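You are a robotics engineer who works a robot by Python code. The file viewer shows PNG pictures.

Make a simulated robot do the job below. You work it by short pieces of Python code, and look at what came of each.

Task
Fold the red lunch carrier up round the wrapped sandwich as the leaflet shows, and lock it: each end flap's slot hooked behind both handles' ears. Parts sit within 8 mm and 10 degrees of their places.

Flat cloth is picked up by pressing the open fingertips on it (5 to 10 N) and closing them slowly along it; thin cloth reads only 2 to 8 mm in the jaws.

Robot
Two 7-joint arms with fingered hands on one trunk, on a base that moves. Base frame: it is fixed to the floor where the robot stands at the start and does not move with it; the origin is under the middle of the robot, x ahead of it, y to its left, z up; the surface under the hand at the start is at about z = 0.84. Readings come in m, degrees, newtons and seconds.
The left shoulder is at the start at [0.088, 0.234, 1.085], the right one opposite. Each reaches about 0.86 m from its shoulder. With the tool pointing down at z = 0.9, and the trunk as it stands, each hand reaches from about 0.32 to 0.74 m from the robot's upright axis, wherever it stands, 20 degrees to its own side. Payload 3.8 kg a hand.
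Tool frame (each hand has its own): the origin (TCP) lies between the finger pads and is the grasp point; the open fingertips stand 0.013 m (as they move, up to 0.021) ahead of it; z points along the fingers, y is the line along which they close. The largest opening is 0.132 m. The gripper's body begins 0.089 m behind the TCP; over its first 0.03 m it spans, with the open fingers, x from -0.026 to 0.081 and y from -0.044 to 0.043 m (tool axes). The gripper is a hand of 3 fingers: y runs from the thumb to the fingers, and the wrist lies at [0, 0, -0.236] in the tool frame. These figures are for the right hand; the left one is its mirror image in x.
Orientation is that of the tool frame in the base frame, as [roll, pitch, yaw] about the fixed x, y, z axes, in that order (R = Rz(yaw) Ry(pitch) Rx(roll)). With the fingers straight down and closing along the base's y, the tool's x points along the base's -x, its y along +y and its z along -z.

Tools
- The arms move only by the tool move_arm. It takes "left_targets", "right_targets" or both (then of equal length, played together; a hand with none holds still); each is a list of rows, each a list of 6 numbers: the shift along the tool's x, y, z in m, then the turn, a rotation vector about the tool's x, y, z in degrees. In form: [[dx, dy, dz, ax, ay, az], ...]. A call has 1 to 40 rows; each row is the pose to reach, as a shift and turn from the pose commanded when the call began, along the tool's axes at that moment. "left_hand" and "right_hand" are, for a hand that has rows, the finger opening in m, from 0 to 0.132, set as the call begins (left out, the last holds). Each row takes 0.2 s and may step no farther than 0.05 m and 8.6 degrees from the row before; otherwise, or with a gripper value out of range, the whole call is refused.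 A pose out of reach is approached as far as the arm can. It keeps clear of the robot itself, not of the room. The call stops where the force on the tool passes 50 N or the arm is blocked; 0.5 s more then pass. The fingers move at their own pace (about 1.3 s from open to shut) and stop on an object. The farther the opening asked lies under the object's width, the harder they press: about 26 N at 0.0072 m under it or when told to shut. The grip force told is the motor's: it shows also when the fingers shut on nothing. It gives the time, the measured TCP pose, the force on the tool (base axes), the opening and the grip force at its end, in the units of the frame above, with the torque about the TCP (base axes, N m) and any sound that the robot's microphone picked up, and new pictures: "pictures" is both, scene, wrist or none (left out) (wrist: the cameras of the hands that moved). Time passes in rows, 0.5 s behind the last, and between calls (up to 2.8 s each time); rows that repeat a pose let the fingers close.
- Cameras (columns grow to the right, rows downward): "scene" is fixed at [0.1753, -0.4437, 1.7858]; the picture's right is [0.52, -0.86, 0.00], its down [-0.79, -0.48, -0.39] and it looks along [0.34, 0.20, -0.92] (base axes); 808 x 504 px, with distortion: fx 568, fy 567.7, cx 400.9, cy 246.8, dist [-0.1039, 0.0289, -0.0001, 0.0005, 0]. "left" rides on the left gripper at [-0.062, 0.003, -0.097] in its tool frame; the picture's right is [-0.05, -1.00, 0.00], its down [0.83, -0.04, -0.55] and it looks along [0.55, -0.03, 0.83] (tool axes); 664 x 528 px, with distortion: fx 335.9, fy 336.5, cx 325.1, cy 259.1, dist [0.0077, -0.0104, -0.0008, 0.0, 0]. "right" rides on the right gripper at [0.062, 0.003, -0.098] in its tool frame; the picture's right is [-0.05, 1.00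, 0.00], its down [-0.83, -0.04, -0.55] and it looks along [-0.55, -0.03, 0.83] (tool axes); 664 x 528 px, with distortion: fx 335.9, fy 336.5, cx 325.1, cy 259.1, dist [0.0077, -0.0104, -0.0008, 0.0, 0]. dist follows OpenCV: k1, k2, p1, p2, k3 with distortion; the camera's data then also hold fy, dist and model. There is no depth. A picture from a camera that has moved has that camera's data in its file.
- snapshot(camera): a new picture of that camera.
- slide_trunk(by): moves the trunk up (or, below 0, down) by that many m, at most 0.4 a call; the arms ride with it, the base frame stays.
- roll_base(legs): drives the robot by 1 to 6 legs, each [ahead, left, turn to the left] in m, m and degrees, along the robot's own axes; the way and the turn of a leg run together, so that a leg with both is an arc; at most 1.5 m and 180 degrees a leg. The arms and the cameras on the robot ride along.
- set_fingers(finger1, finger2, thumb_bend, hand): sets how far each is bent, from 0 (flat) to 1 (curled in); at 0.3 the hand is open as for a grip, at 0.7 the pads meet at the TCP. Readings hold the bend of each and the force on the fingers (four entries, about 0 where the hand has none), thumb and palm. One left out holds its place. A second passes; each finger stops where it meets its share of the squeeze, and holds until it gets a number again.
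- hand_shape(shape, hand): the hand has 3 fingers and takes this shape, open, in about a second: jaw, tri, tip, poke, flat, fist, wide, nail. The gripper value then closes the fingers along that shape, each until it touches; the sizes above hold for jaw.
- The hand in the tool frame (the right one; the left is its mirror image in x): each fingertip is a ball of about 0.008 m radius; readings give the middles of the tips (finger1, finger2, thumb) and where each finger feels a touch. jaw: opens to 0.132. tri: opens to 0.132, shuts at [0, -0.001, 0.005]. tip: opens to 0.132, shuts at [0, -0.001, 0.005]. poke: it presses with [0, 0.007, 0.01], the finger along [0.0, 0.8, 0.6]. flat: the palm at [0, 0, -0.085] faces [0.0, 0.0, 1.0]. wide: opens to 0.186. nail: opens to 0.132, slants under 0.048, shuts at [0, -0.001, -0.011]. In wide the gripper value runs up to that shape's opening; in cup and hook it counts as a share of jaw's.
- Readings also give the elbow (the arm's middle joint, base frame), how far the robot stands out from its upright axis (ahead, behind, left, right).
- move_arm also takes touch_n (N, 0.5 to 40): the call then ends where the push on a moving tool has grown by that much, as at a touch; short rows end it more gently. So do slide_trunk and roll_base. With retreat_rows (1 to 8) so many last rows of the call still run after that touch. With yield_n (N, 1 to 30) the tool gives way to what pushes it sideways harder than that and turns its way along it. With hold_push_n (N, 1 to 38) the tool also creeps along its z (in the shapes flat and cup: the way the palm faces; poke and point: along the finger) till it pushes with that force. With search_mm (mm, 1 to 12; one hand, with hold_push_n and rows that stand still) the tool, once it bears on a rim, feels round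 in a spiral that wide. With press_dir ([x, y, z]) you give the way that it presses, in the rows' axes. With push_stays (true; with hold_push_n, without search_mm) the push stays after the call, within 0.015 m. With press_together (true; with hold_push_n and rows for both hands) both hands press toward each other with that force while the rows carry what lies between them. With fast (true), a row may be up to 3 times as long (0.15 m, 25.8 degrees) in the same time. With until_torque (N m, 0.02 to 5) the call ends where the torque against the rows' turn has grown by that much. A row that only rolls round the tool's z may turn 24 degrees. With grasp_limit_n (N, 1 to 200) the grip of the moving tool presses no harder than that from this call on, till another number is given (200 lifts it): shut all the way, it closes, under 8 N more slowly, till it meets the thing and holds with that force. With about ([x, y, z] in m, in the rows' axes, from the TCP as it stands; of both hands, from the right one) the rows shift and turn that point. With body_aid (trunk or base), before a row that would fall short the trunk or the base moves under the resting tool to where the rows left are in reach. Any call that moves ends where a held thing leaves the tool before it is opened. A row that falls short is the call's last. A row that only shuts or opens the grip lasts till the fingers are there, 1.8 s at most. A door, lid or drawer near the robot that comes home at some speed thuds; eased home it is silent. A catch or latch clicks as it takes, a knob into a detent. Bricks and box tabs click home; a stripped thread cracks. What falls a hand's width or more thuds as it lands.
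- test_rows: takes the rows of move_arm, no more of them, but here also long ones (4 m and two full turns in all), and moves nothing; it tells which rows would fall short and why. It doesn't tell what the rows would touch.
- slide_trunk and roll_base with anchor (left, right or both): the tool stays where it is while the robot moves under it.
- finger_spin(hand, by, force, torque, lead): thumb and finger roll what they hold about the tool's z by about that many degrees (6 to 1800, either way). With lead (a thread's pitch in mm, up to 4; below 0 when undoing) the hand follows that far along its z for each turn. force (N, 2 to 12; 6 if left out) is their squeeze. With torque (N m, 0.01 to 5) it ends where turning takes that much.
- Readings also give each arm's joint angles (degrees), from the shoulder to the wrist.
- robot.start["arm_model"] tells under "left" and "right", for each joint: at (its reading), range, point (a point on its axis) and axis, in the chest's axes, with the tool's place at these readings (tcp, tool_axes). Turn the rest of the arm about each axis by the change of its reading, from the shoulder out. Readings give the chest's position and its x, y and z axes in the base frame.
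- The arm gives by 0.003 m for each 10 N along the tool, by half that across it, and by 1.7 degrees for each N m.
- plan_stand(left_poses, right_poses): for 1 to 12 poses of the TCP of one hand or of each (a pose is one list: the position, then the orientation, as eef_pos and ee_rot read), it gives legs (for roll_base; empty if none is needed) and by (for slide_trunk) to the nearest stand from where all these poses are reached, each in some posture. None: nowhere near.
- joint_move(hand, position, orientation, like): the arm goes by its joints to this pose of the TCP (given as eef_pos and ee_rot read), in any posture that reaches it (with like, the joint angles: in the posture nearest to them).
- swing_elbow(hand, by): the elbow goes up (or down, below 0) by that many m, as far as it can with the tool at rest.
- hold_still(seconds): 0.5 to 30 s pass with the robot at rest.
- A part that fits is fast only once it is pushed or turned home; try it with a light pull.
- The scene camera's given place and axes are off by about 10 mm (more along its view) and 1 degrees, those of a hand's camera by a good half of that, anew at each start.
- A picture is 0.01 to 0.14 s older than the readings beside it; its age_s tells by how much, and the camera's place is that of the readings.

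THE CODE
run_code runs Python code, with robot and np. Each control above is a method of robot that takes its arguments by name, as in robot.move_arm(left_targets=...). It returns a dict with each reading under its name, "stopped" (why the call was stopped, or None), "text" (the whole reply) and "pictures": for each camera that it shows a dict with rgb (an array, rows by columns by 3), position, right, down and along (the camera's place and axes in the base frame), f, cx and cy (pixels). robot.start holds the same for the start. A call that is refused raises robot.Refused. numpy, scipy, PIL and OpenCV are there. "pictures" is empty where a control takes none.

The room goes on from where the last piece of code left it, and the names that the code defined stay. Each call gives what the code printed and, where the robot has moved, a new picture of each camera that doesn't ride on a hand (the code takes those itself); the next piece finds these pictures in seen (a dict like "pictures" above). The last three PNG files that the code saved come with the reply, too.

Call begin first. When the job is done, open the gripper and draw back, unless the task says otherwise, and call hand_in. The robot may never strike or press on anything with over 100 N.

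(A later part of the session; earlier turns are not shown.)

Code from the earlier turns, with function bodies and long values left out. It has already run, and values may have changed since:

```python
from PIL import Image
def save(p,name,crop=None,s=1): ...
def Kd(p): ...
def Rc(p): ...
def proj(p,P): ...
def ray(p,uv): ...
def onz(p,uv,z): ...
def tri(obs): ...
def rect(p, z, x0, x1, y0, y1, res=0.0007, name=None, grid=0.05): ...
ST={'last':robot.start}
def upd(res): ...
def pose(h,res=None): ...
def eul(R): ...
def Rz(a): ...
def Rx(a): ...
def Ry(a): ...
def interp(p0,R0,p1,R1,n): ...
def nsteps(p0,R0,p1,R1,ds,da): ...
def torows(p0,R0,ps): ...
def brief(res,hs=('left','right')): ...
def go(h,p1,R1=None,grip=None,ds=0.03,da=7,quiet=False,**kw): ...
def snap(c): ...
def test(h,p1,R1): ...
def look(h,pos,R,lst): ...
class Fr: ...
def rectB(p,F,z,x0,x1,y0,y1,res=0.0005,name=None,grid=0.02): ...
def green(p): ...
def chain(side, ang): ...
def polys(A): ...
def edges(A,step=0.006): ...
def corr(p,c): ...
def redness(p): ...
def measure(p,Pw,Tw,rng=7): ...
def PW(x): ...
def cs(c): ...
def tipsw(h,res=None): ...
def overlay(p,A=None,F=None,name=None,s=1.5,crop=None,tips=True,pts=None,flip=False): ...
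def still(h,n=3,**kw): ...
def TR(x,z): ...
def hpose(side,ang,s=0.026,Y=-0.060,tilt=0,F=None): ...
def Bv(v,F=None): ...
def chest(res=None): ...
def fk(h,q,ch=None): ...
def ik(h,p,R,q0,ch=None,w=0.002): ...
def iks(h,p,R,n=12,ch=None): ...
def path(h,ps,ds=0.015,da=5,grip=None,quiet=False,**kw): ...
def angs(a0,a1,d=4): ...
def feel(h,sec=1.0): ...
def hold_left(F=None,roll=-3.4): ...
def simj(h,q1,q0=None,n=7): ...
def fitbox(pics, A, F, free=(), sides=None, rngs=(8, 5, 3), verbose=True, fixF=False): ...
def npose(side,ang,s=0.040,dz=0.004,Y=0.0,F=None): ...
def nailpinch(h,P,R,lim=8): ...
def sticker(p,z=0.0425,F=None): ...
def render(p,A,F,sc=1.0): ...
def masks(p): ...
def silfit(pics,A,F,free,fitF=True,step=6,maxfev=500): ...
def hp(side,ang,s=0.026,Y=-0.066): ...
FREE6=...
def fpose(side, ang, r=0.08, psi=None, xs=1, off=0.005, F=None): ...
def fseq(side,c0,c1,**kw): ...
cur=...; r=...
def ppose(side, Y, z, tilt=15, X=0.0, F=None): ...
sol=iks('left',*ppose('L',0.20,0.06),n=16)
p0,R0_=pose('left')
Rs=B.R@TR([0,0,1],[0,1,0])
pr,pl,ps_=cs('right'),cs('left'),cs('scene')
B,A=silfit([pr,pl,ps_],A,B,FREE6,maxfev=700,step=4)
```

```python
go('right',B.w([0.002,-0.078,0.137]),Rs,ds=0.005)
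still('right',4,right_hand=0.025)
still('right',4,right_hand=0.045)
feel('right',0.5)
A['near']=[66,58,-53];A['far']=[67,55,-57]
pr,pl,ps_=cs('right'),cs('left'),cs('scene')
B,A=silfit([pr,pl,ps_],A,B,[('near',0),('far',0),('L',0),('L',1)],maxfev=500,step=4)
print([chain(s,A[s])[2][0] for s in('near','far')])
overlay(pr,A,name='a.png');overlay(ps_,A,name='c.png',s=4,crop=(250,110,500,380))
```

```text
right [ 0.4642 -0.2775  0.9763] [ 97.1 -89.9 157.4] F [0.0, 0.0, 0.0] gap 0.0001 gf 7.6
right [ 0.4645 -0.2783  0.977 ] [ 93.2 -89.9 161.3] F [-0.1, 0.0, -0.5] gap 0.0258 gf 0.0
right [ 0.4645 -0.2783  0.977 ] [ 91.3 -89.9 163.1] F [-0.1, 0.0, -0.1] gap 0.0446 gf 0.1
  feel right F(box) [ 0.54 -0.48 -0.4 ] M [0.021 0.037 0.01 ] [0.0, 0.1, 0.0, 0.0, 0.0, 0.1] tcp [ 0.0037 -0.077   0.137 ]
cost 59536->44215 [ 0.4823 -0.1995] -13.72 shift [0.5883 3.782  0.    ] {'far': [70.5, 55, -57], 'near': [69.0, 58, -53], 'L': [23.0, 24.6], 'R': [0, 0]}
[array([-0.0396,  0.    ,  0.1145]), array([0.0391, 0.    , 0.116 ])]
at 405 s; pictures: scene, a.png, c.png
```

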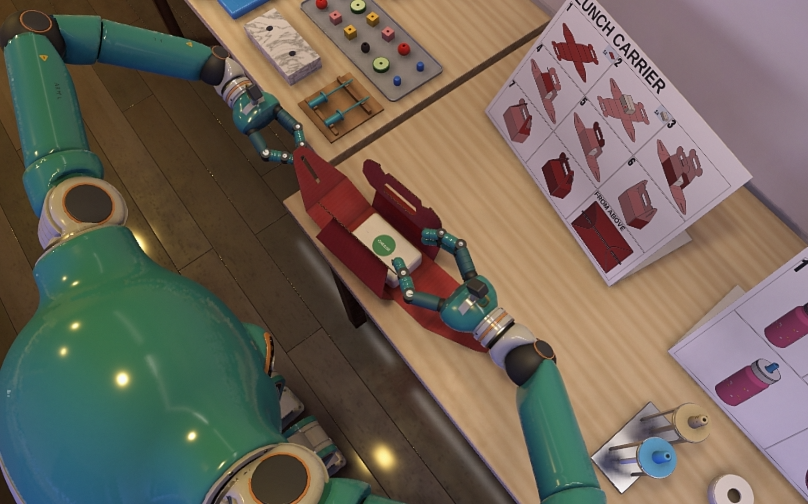

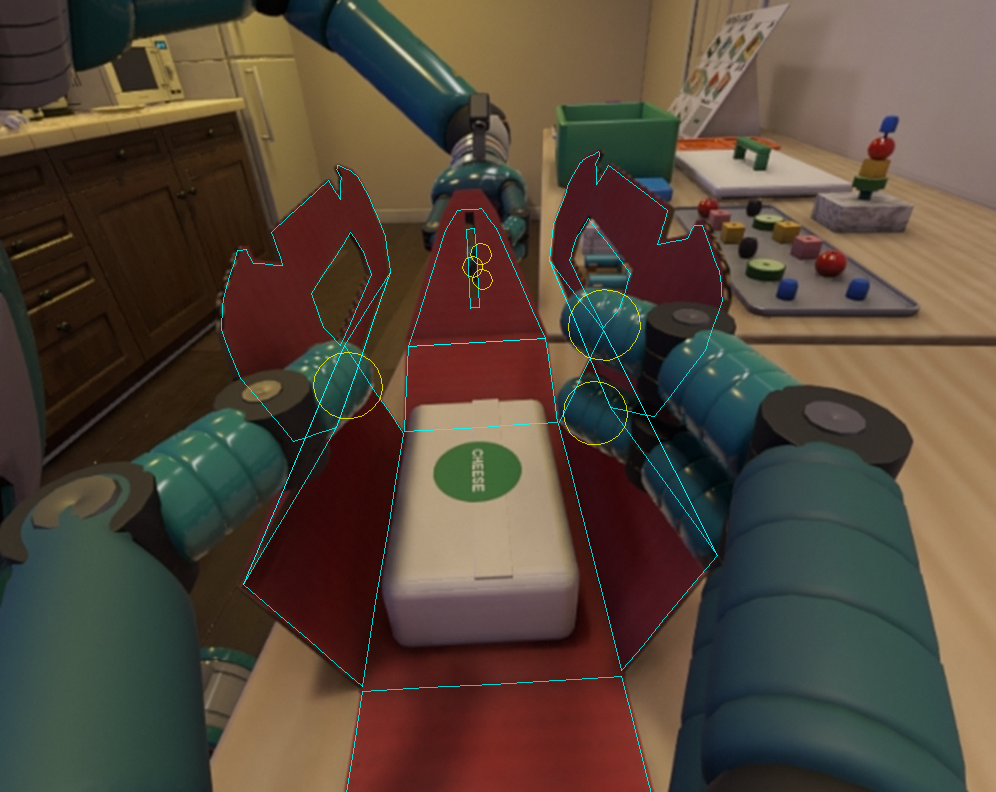

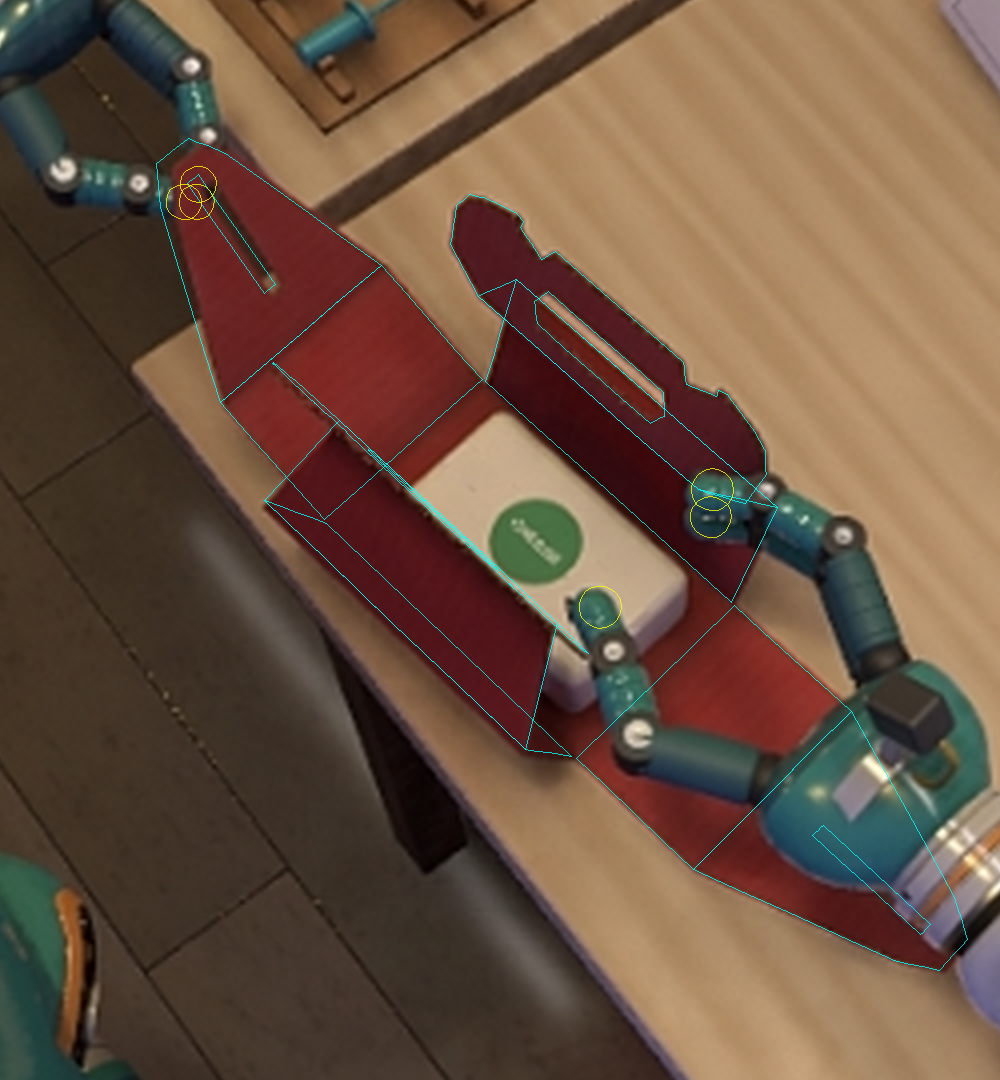

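```python
def contactY(side,ang,z,tilt,tips,rad=0.0085,th=0.0017):
    ch=chain(side,ang); sg=1 if side=='L' else -1
    P=np.r_[[ch[0][0]+ch[0][1]*s for s in np.linspace(0,.07,71)],[ch[1][0]+ch[1][1]*s for s in np.linspace(0,.103,104)]][:,1:]
    for Y in np.arange(0.26,0,-0.0005):
        p,R=ppose(side,Y,z,tilt); T=B.l(p+np.array(tips)@R.T)[:,1:]
        if np.linalg.norm(P[None]-T[:,None],axis=2).min()<rad+th: return Y
tl=ST['last']['left_fingertips']
sched=[(30,.070),(45,.078),(60,.082),(75,.083),(90,.082),(100,.080),(108,.078),(112,.077),(115,.076)]
PL=[(a,contactY('L',[a,28],z,15,tl),z) for a,z in sched]; print(np.array(PL))
go('left',*ppose('L',PL[0][1]+0.015,PL[0][2]),ds=0.015)
r=path('left',[ppose('L',Y,z) for a,Y,z in PL[:6]],ds=0.006,touch_n=5); feel('left',0.5)
A['L']=[100,28]
pr,pl,ps_=cs('right'),cs('left'),cs('scene')
B,A=silfit([pr,ps_],A,B,[('near',0),('far',0),('L',0),('L',1)],maxfev=500,step=4)
overlay(pr,A,name='a.png');overlay(pl,A,name='b.png');overlay(ps_,A,name='c.png',s=4,crop=(250,110,500,380))
```

```text
[[ 30.       0.188    0.07  ]
 [ 45.       0.159    0.078 ]
 [ 60.       0.1335   0.082 ]
 [ 75.       0.11     0.083 ]
 [ 90.       0.09     0.082 ]
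 [100.       0.0785   0.08  ]
 [108.       0.07     0.078 ]
 [112.       0.0655   0.077 ]
 [115.       0.0625   0.076 ]]
left [ 0.53   -0.0032  0.9122] [-179.3   75.1   76.7] F [-0.1, 0.4, -0.3] gap 0.0 gf 10.1
left [ 0.5004 -0.1224  0.9182] [179.3  74.9  75.8] F [0.3, 0.1, 0.2] gap 0.0 gf 6.2
  feel left F(box) [ 0.29 -0.34  0.5 ] M [-0.005  0.019  0.01 ] [0.1, 0.0, 0.1, 0.0, 0.0, 0.0] tcp [-0.0008  0.0794  0.0782]
cost 29833->29409 [ 0.4821 -0.1991] -13.46 shift [-0.3492  0.3377  0.    ] {'far': [70.1, 55, -57], 'near': [68.9, 58, -53], 'L': [100.3, 29.3], 'R': [0, 0]}
at 412 s; pictures: scene, a.png, b.png, c.png
```

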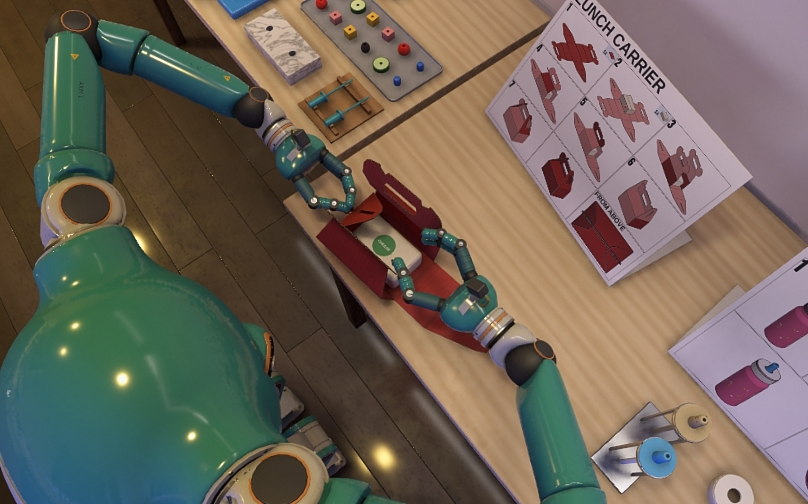

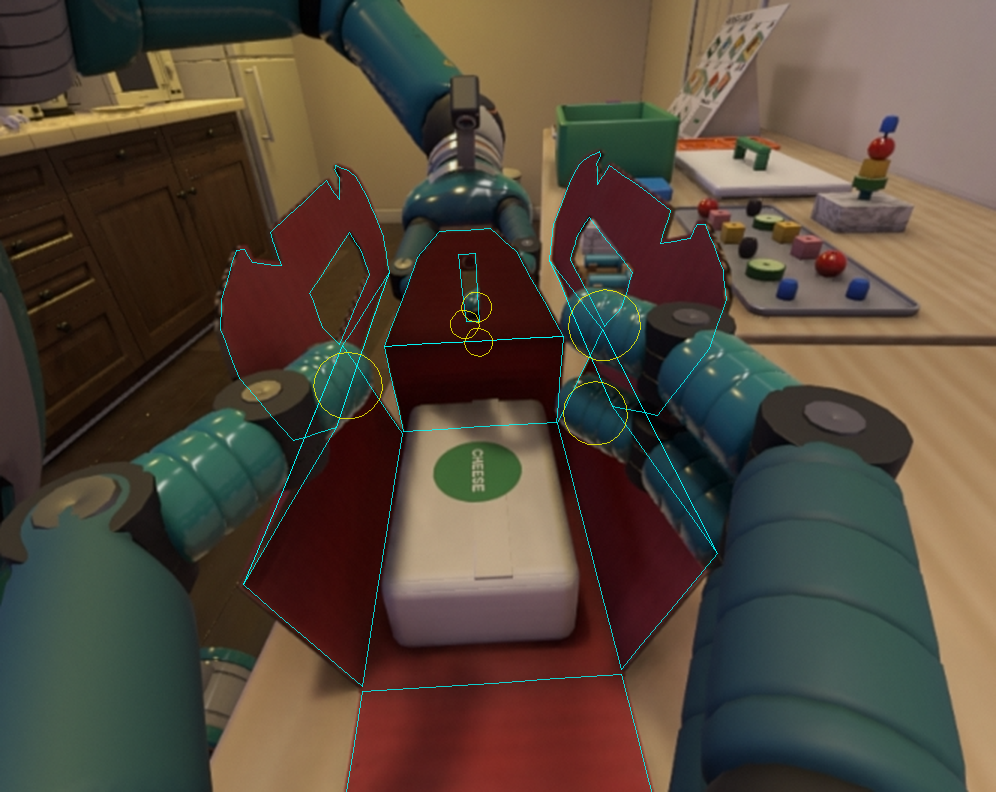

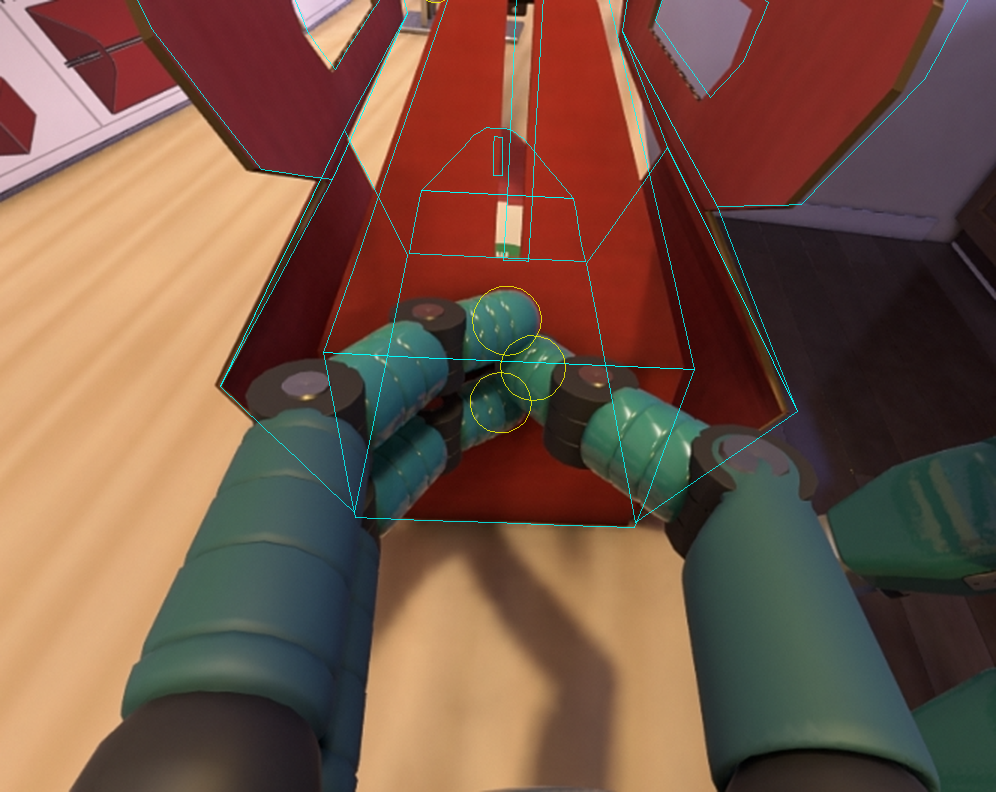

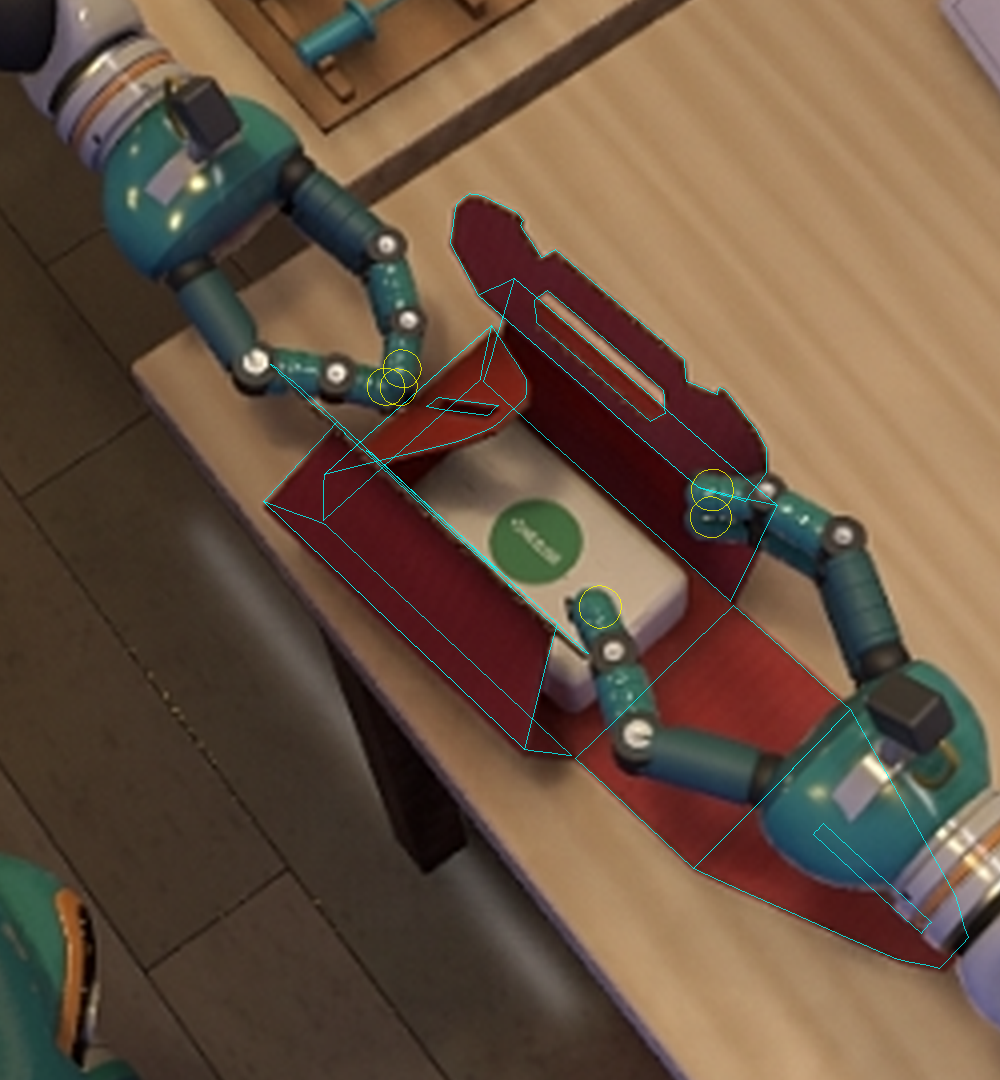

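```python
print(sticker(cs('right'),0.045))
r=path('left',[ppose('L',0.070,0.078),ppose('L',0.0645,0.077)],ds=0.004,touch_n=5); feel('left',1.0)
pr=cs('right');print(sticker(pr,0.045))
A['L']=[113,29]; overlay(pr,A,name='a.png')
r=path('left',[ppose('L',0.085,0.081),ppose('L',0.14,0.083)],ds=0.008); upd(robot.hold_still(seconds=1))
A['L']=[80,25]
pr,pl,ps_=cs('right'),cs('left'),cs('scene')
B,A=silfit([pr,pl,ps_],A,B,[('L',0),('L',1)],maxfev=400,step=4)
overlay(pr,A,name='b.png');overlay(ps_,A,name='c.png',s=4,crop=(250,110,500,380))
```

```text
(array([-1.5 , -7.25]), array([39. , 39.5]))
left [ 0.4995 -0.1376  0.9173] [179.3  74.9  75.8] F [1.5, 1.4, 1.9] gap 0.0 gf 10.0
  feel left F(box) [ 0.12 -0.49  1.9 ] M [-0.005  0.019  0.02 ] [0.0, 0.1, 0.0, 0.0, 0.0, 0.0] tcp [0.0026 0.0639 0.0773]
(array([ -2.5, -14.5]), array([39.5, 39.5]))
left [ 0.5129 -0.0634  0.9208] [-179.2   75.1   77.4] F [-0.2, 0.9, -0.5] gap 0.0 gf 9.7
cost 56911->52372 [ 0.4802 -0.2074] -13.85 shift [ 0.1056 -8.5669  0.    ] {'far': [70.1, 55, -57], 'near': [68.9, 58, -53], 'L': [76.1, 26.3], 'R': [0, 0]}
at 418 s; pictures: scene, a.png, b.png, c.png
```

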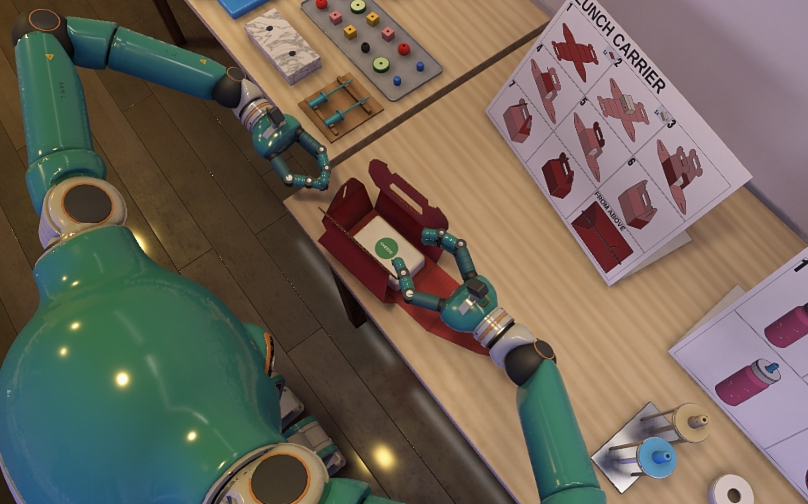

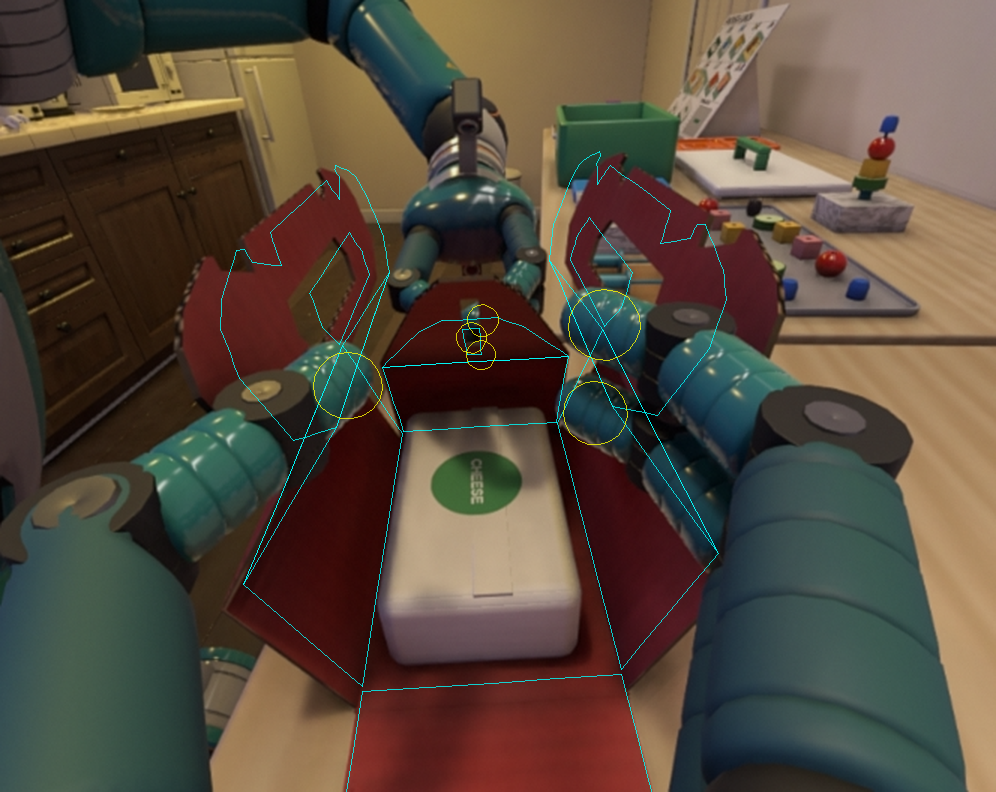

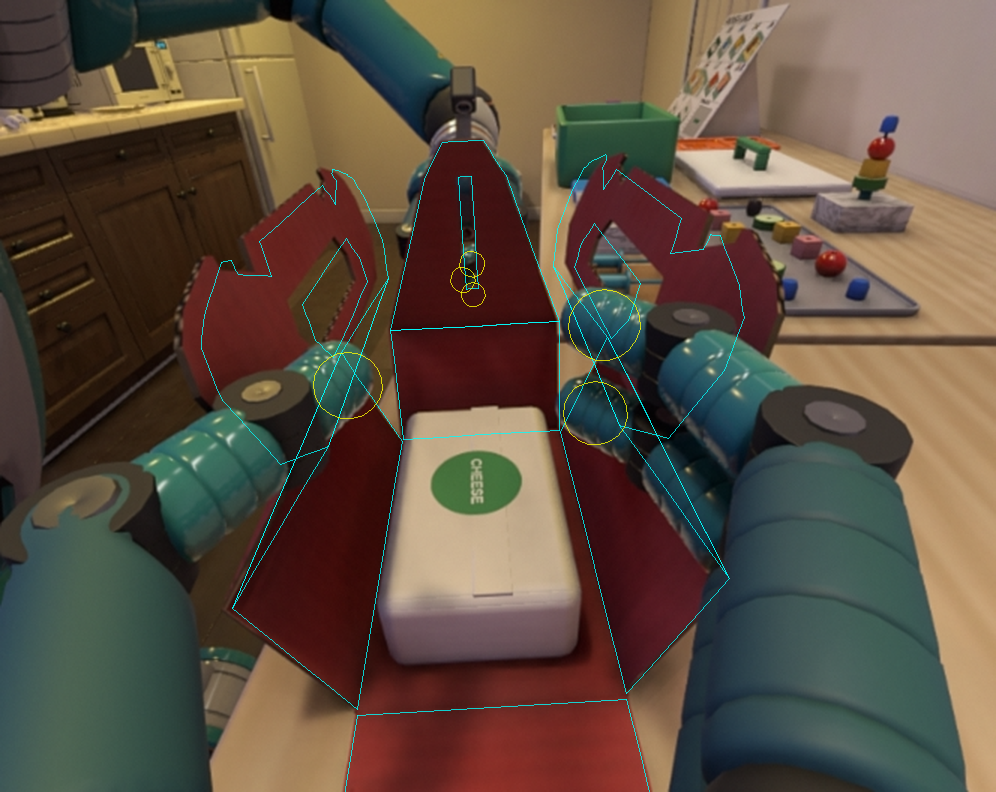

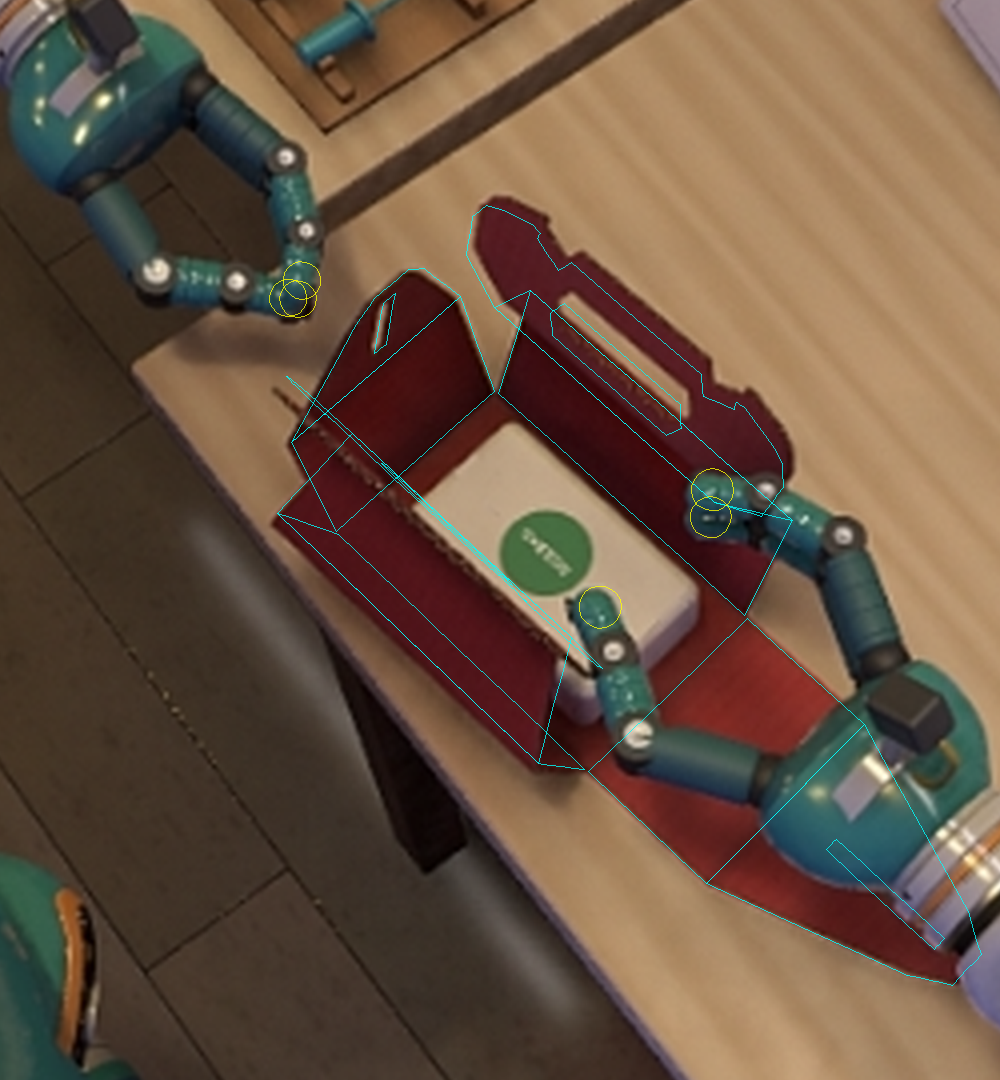

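```python
A['near']=[67,58,-53];A['far']=[66,55,-57]
B,A=silfit([pr,pl,ps_],A,B,[('near',0),('far',0),('L',0),('L',1)],maxfev=500,step=3)
for z in (0.042,0.044,0.046): print(z,sticker(pr,z)[0],sticker(ps_,z)[0])
I1=rectB(pr,B,0.002,-0.08,0.08,-0.16,0.1,res=0.0003,grid=0.01);I2=rectB(ps_,B,0.002,-0.08,0.08,-0.16,0.1,res=0.0003,grid=0.01)
I=Image.new('RGB',(I1.width,I1.height*2));I.paste(I1,(0,0));I.paste(I2,(0,I1.height));I.save('a.png')
```

```text
cost 43260->41418 [ 0.4806 -0.2069] -13.84 shift [0.2297 0.6546 0.    ] {'far': [67.2, 55, -57], 'near': [67.1, 58, -53], 'L': [76.8, 24.5], 'R': [0, 0]}
0.042 [-3.   -3.25] [-1.75 -7.5 ]
0.044 [-2.75 -5.5 ] [-2.25 -8.25]
0.046 [-2.5  -7.25] [-2.75 -8.75]
at 418 s; pictures: a.png
```

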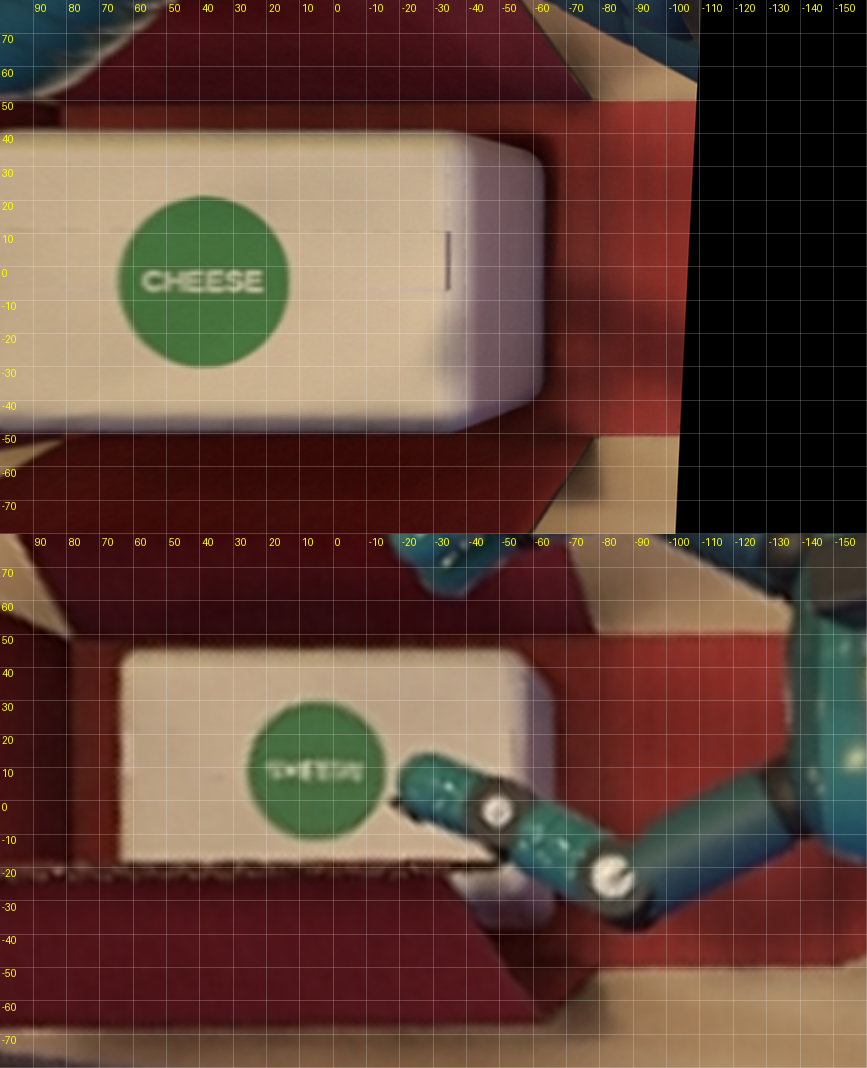

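```python
Y92=contactY('L',[94,28],0.082,15,tl)
path('left',[ppose('L',Y92,0.082)],ds=0.008)
upd(robot.hold_still(seconds=25))
path('left',[ppose('L',0.14,0.083)],ds=0.008); upd(robot.hold_still(seconds=1))
pr,pl,ps_=cs('right'),cs('left'),cs('scene')
B,A=silfit([pr,pl,ps_],A,B,[('near',0),('far',0),('L',0),('L',1)],maxfev=500,step=3)
print(sticker(pr,0.045)[0],sticker(ps_,0.045)[0])
```

```text
left [ 0.5015 -0.1243  0.9226] [179.8  75.1  76.4] F [-0.4, 0.4, 0.6] gap 0.0 gf 9.8
left [ 0.515  -0.0702  0.9251] [179.9  75.3  76. ] F [0.3, 0.5, 0.1] gap 0.0 gf 10.1
cost 41677->41324 [ 0.4804 -0.2062] -13.76 shift [-0.3686  0.6297  0.    ] {'far': [67.2, 55, -57], 'near': [67.0, 58, -53], 'L': [77.0, 26.2], 'R': [0, 0]}
[-2.25 -7.  ] [-2.25 -9.25]
at 448 s; pictures: scene
```

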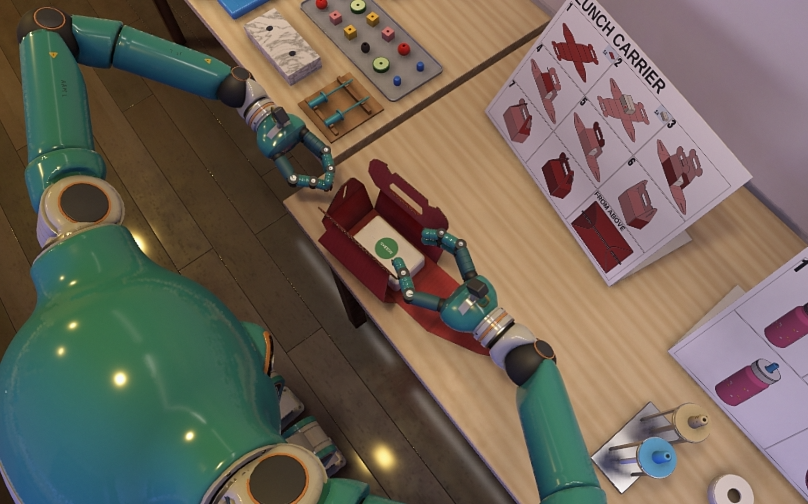

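```python
def qpose(side,ang,r=0.035,tilt=35,xs=1,gap=0.0,tips=None,F=None):
    # shut hand pushes on the outside of the flap at r
    F=F or B; p,d,t=chain(side,ang)[1]; n=np.cross(d,t); sg=1 if side=='L' else -1
    R=TR([xs,0,0],[0,-sg*np.cos(np.radians(tilt)),-np.sin(np.radians(tilt))])
    T=np.array(tips)@R.T; k=np.argmax(T@n); tt=T[k].copy(); tt[0]=0
    return F.w(p+d*r-n*(0.0102+gap)-tt),F.R@R
tl=ST['last']['left_fingertips']; print(tl)
p,R=qpose('L',[77,26],gap=0.04,tips=tl)
go('left',p+Bv([0,0.02,0]),R,ds=0.015); print(ST['last']['left_joint angles'])
tl=ST['last']['left_fingertips']
r=path('left',[qpose('L',a,tips=tl) for a in angs([77,26],[108,36],3)],ds=0.006,touch_n=4); feel('left',0.5)
A['L']=[108,36]
pr,pl,ps_=cs('right'),cs('left'),cs('scene')
B,A=silfit([pr,pl,ps_],A,B,[('near',0),('far',0),('L',0),('L',1)],maxfev=500,step=3)
overlay(pr,A,name='a.png');overlay(pl,A,name='b.png');overlay(ps_,A,name='c.png',s=4,crop=(250,110,500,380))
```

```text
[[-0.0113, 0.0014, 0.0039], [0.013, 0.0009, 0.0036], [0.0, -0.004, 0.0032]]
left [ 0.5193 -0.0501  0.9543] [125.2   0.  -13.9] F [0.0, 0.0, -0.3] gap 0.0 gf 9.9
[90.2, 101.9, -71.6, 124.8, -30.8, 42.3, 109.0]
left [ 0.4879 -0.171   0.9439] [125.2   0.  -14. ] F [0.1, 0.4, 1.2] gap 0.0 gf 9.9
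  feel left F(box) [-0.58  0.68  0.5 ] M [ 0.056 -0.017  0.05 ] [0.1, 0.0, 0.0, 0.0, 0.0, 0.1] tcp [-0.0008  0.0359  0.1041]
cost 42830->40025 [ 0.4796 -0.2076] -13.28 shift [-0.361 -1.554  0.   ] {'far': [67.3, 55, -57], 'near': [66.9, 58, -53], 'L': [105.6, 37.3], 'R': [0, 0]}
at 457 s; pictures: scene, a.png, b.png, c.png
```

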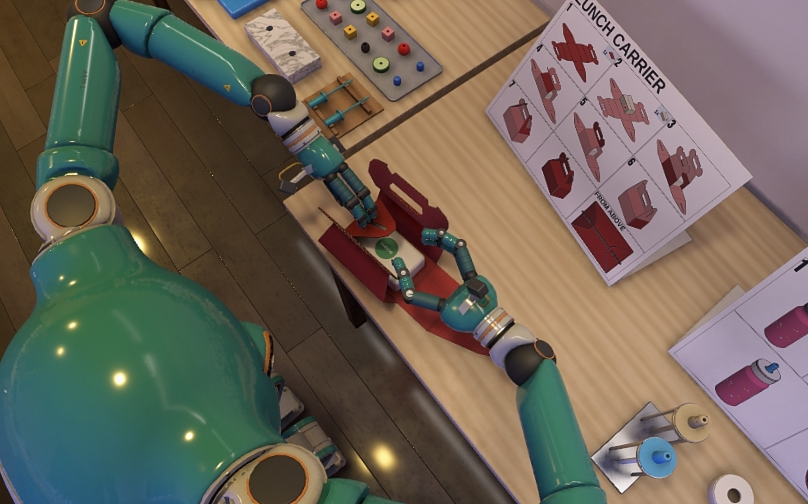

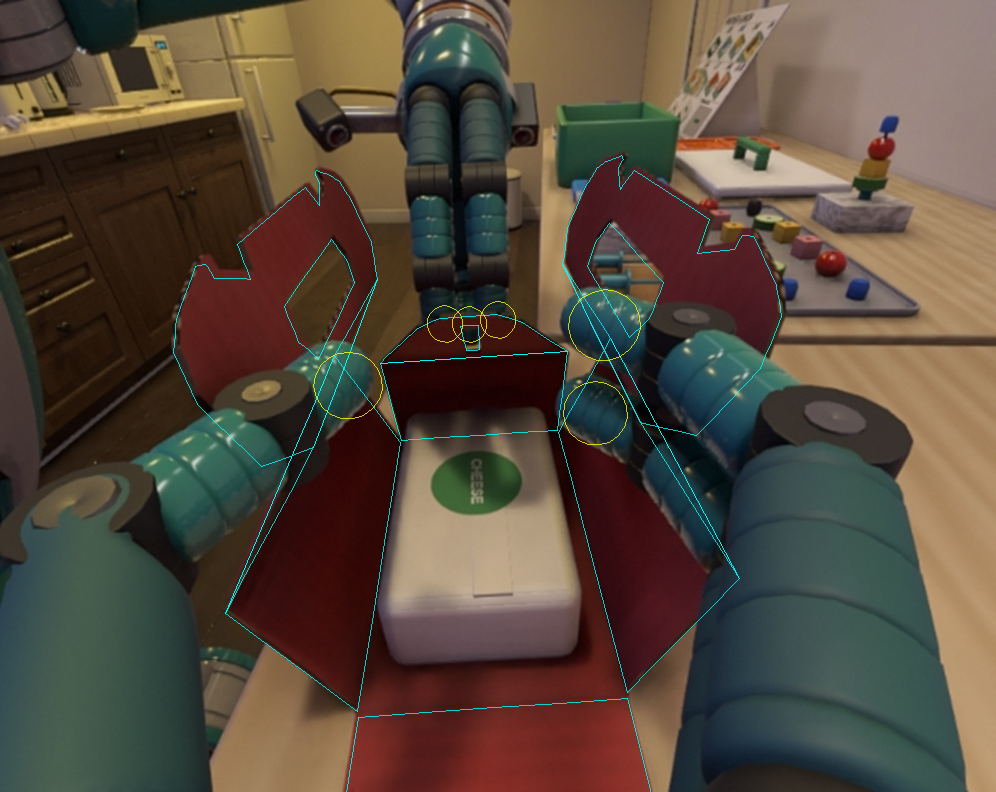

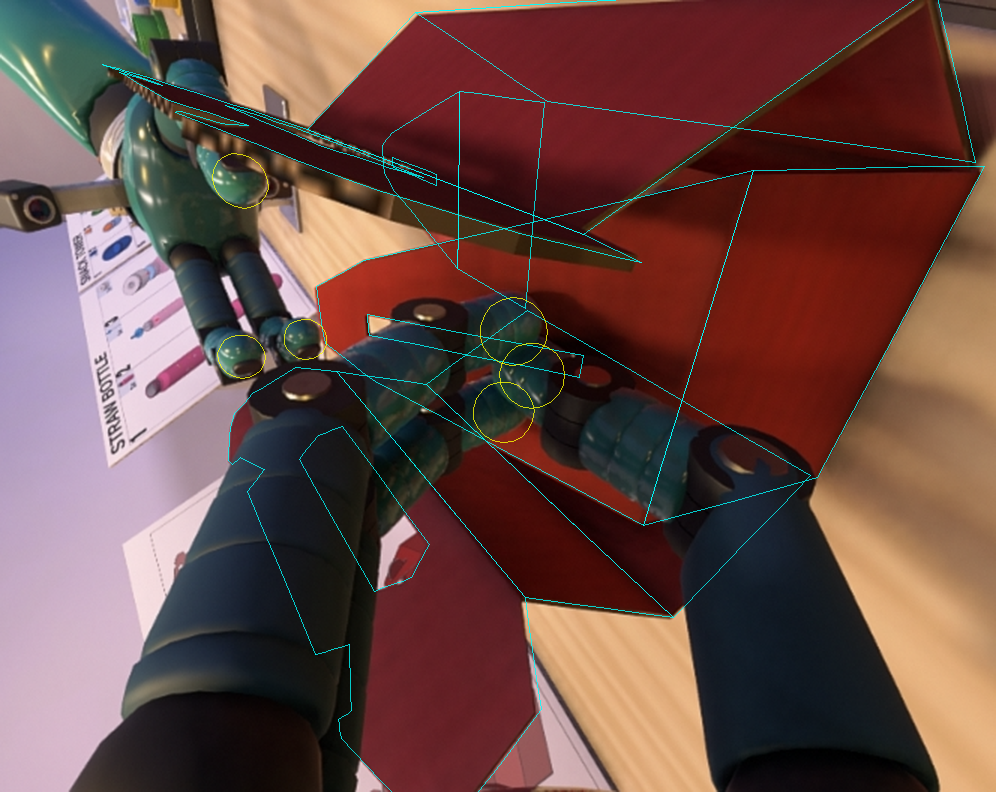

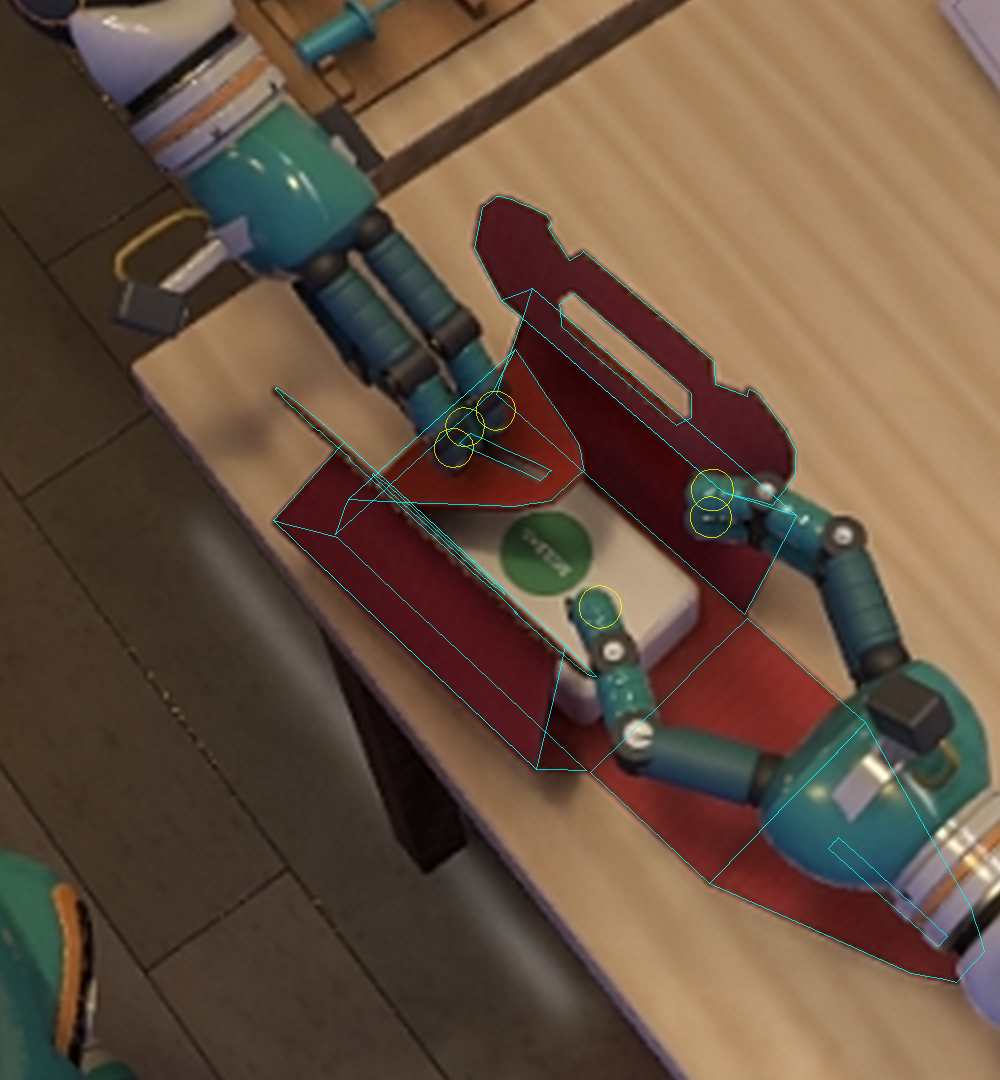

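```python
r=path('left',[qpose('L',[108,36],r=0.03,tilt=33,tips=tl)]+[qpose('L',a,r=0.027,tilt=32,tips=tl) for a in angs([108,36],[120,36],3)],ds=0.004,touch_n=4); feel('left',0.5)
A['L']=[118,36]
pr,pl,ps_=cs('right'),cs('left'),cs('scene')
B,A=silfit([pr,pl,ps_],A,B,[('near',0),('far',0),('L',0),('L',1)],maxfev=500,step=3)
print(sticker(pr,0.045)[0])
overlay(pl,A,name='b.png')
r=path('left',[qpose('L',a,r=0.03,tilt=33,tips=tl) for a in angs([118,36],[72,24],3)],ds=0.008); upd(robot.hold_still(seconds=1))
A['L']=[87,26]
pr,pl,ps_=cs('right'),cs('left'),cs('scene')
B,A=silfit([pr,pl,ps_],A,B,[('near',0),('far',0),('L',0),('L',1)],maxfev=500,step=3)
print(sticker(pr,0.045)[0],sticker(ps_,0.045)[0])
overlay(pl,A,name='a.png')
```

```text
left [ 0.4834 -0.1831  0.9297] [122.   -0.1 -13.3] F [0.5, 0.5, 1.5] gap 0.0 gf 10.2
  feel left F(box) [0.3  0.48 0.1 ] M [ 0.029  0.007 -0.01 ] [0.0, 0.1, 0.0, 0.0, 0.0, 0.0] tcp [-0.0019  0.0247  0.0898]
cost 46549->41525 [ 0.4795 -0.2069] -13.21 shift [-0.2819  0.6407  0.    ] {'far': [66.5, 55, -57], 'near': [66.4, 58, -53], 'L': [117.9, 37.2], 'R': [0, 0]}
[-1.75 -8.  ]
left [ 0.5078 -0.0972  0.9384] [122.7  -0.1 -13.3] F [-0.2, 0.6, 0.2] gap 0.0 gf 10.0
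cost 39923->37063 [ 0.4798 -0.2058] -13.48 shift [0.0167 1.1236 0.    ] {'far': [67.0, 55, -57], 'near': [66.9, 58, -53], 'L': [84.7, 29.0], 'R': [0, 0]}
[-1.5  -7.25] [-1.75 -9.25]
at 466 s; pictures: scene, b.png, a.png
```

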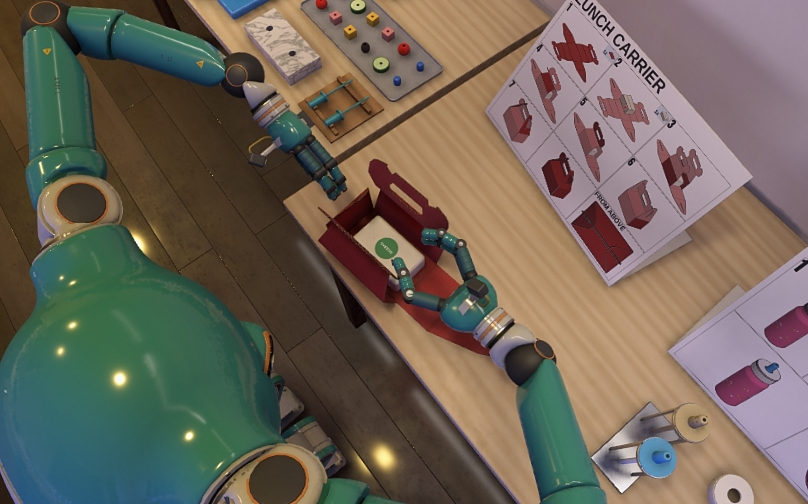

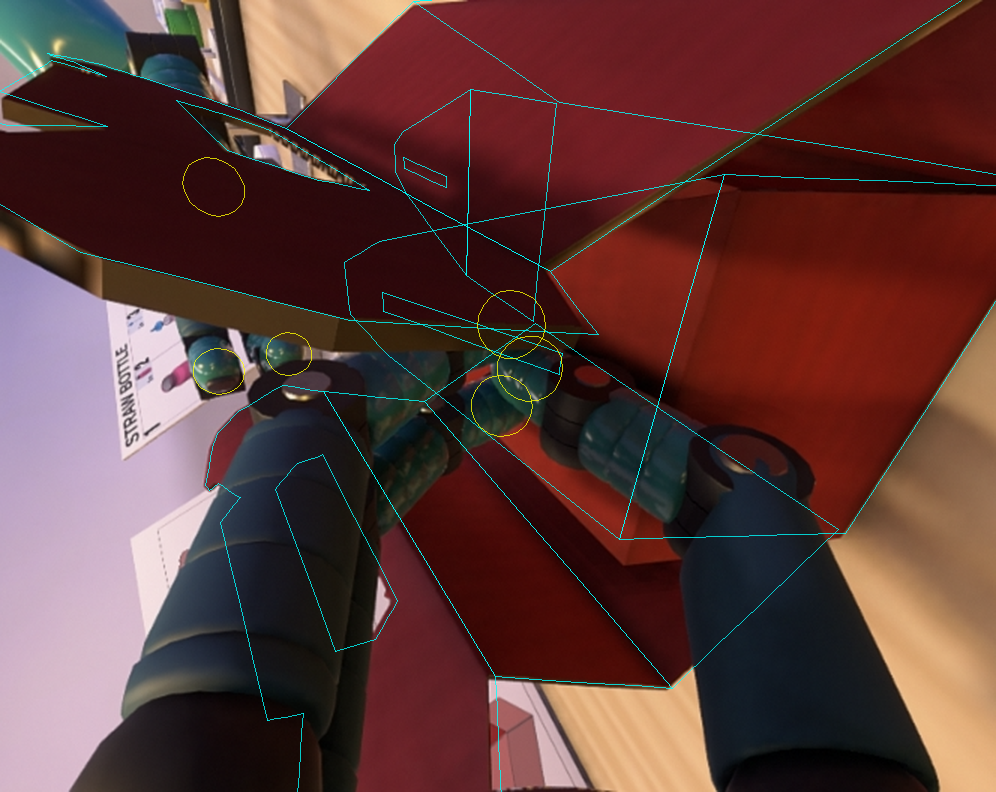

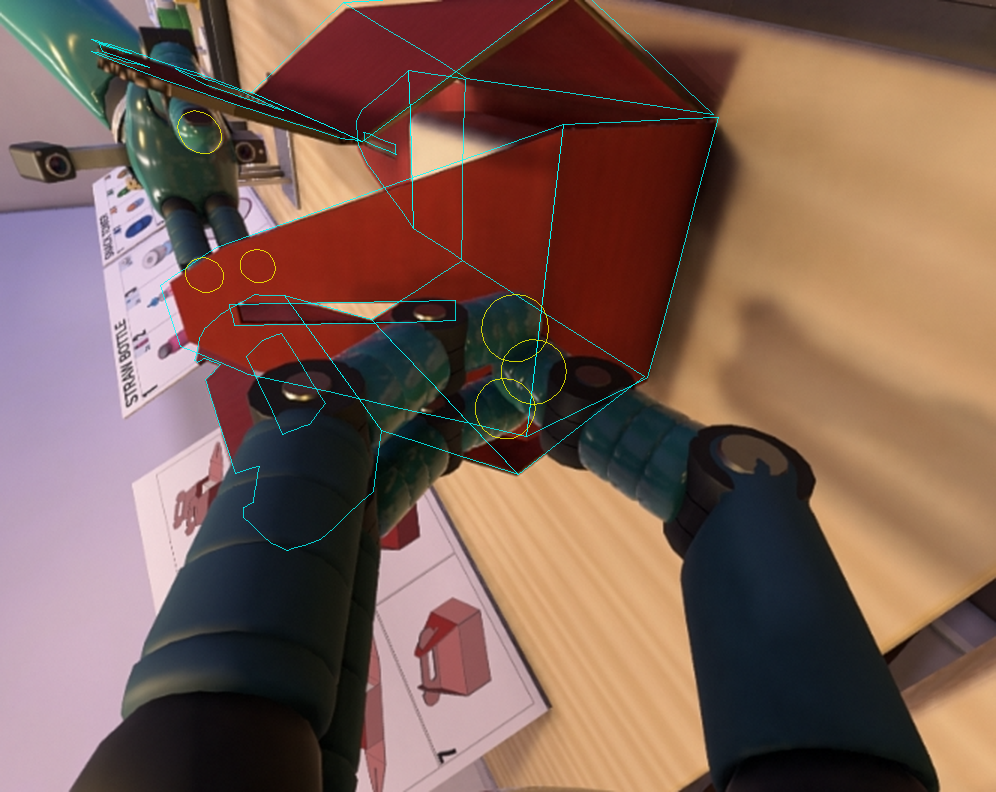

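```python
def tpose(side,Y,z,psi,xs=1):
    sg=1 if side=='L' else -1
    return B.w([0,sg*Y,z]),B.R@TR([xs,0,0],[0,-sg*np.cos(np.radians(psi)),-np.sin(np.radians(psi))])
path('left',[tpose('L',0.15,0.14,45),tpose('L',0.13,0.21,60)],ds=0.02,grip=0.06)
path('left',[tpose('L',0.062,0.215,62),tpose('L',0.060,0.172,62)],ds=0.01,touch_n=4); print(ST['last']['left_joint angles'],B.l(tipsw('left')))
overlay(cs('left'),A,name='a.png')
```

```text
left [ 0.5099 -0.0805  1.0503] [150.1   0.  -13. ] F [-0.1, 0.4, -0.6] gap 0.0595 gf 0.1
left [ 0.4909 -0.1461  1.013 ] [152.   -0.1 -14. ] F [-1.0, -0.1, 0.8] gap 0.0595 gf 0.0
[120.2, 75.5, -72.1, 122.0, -63.7, 65.3, 166.9] [[-0.0162  0.0243  0.1864]
 [ 0.0086  0.025   0.1864]
 [-0.0031  0.0931  0.1516]]
at 472 s; pictures: scene, a.png
```

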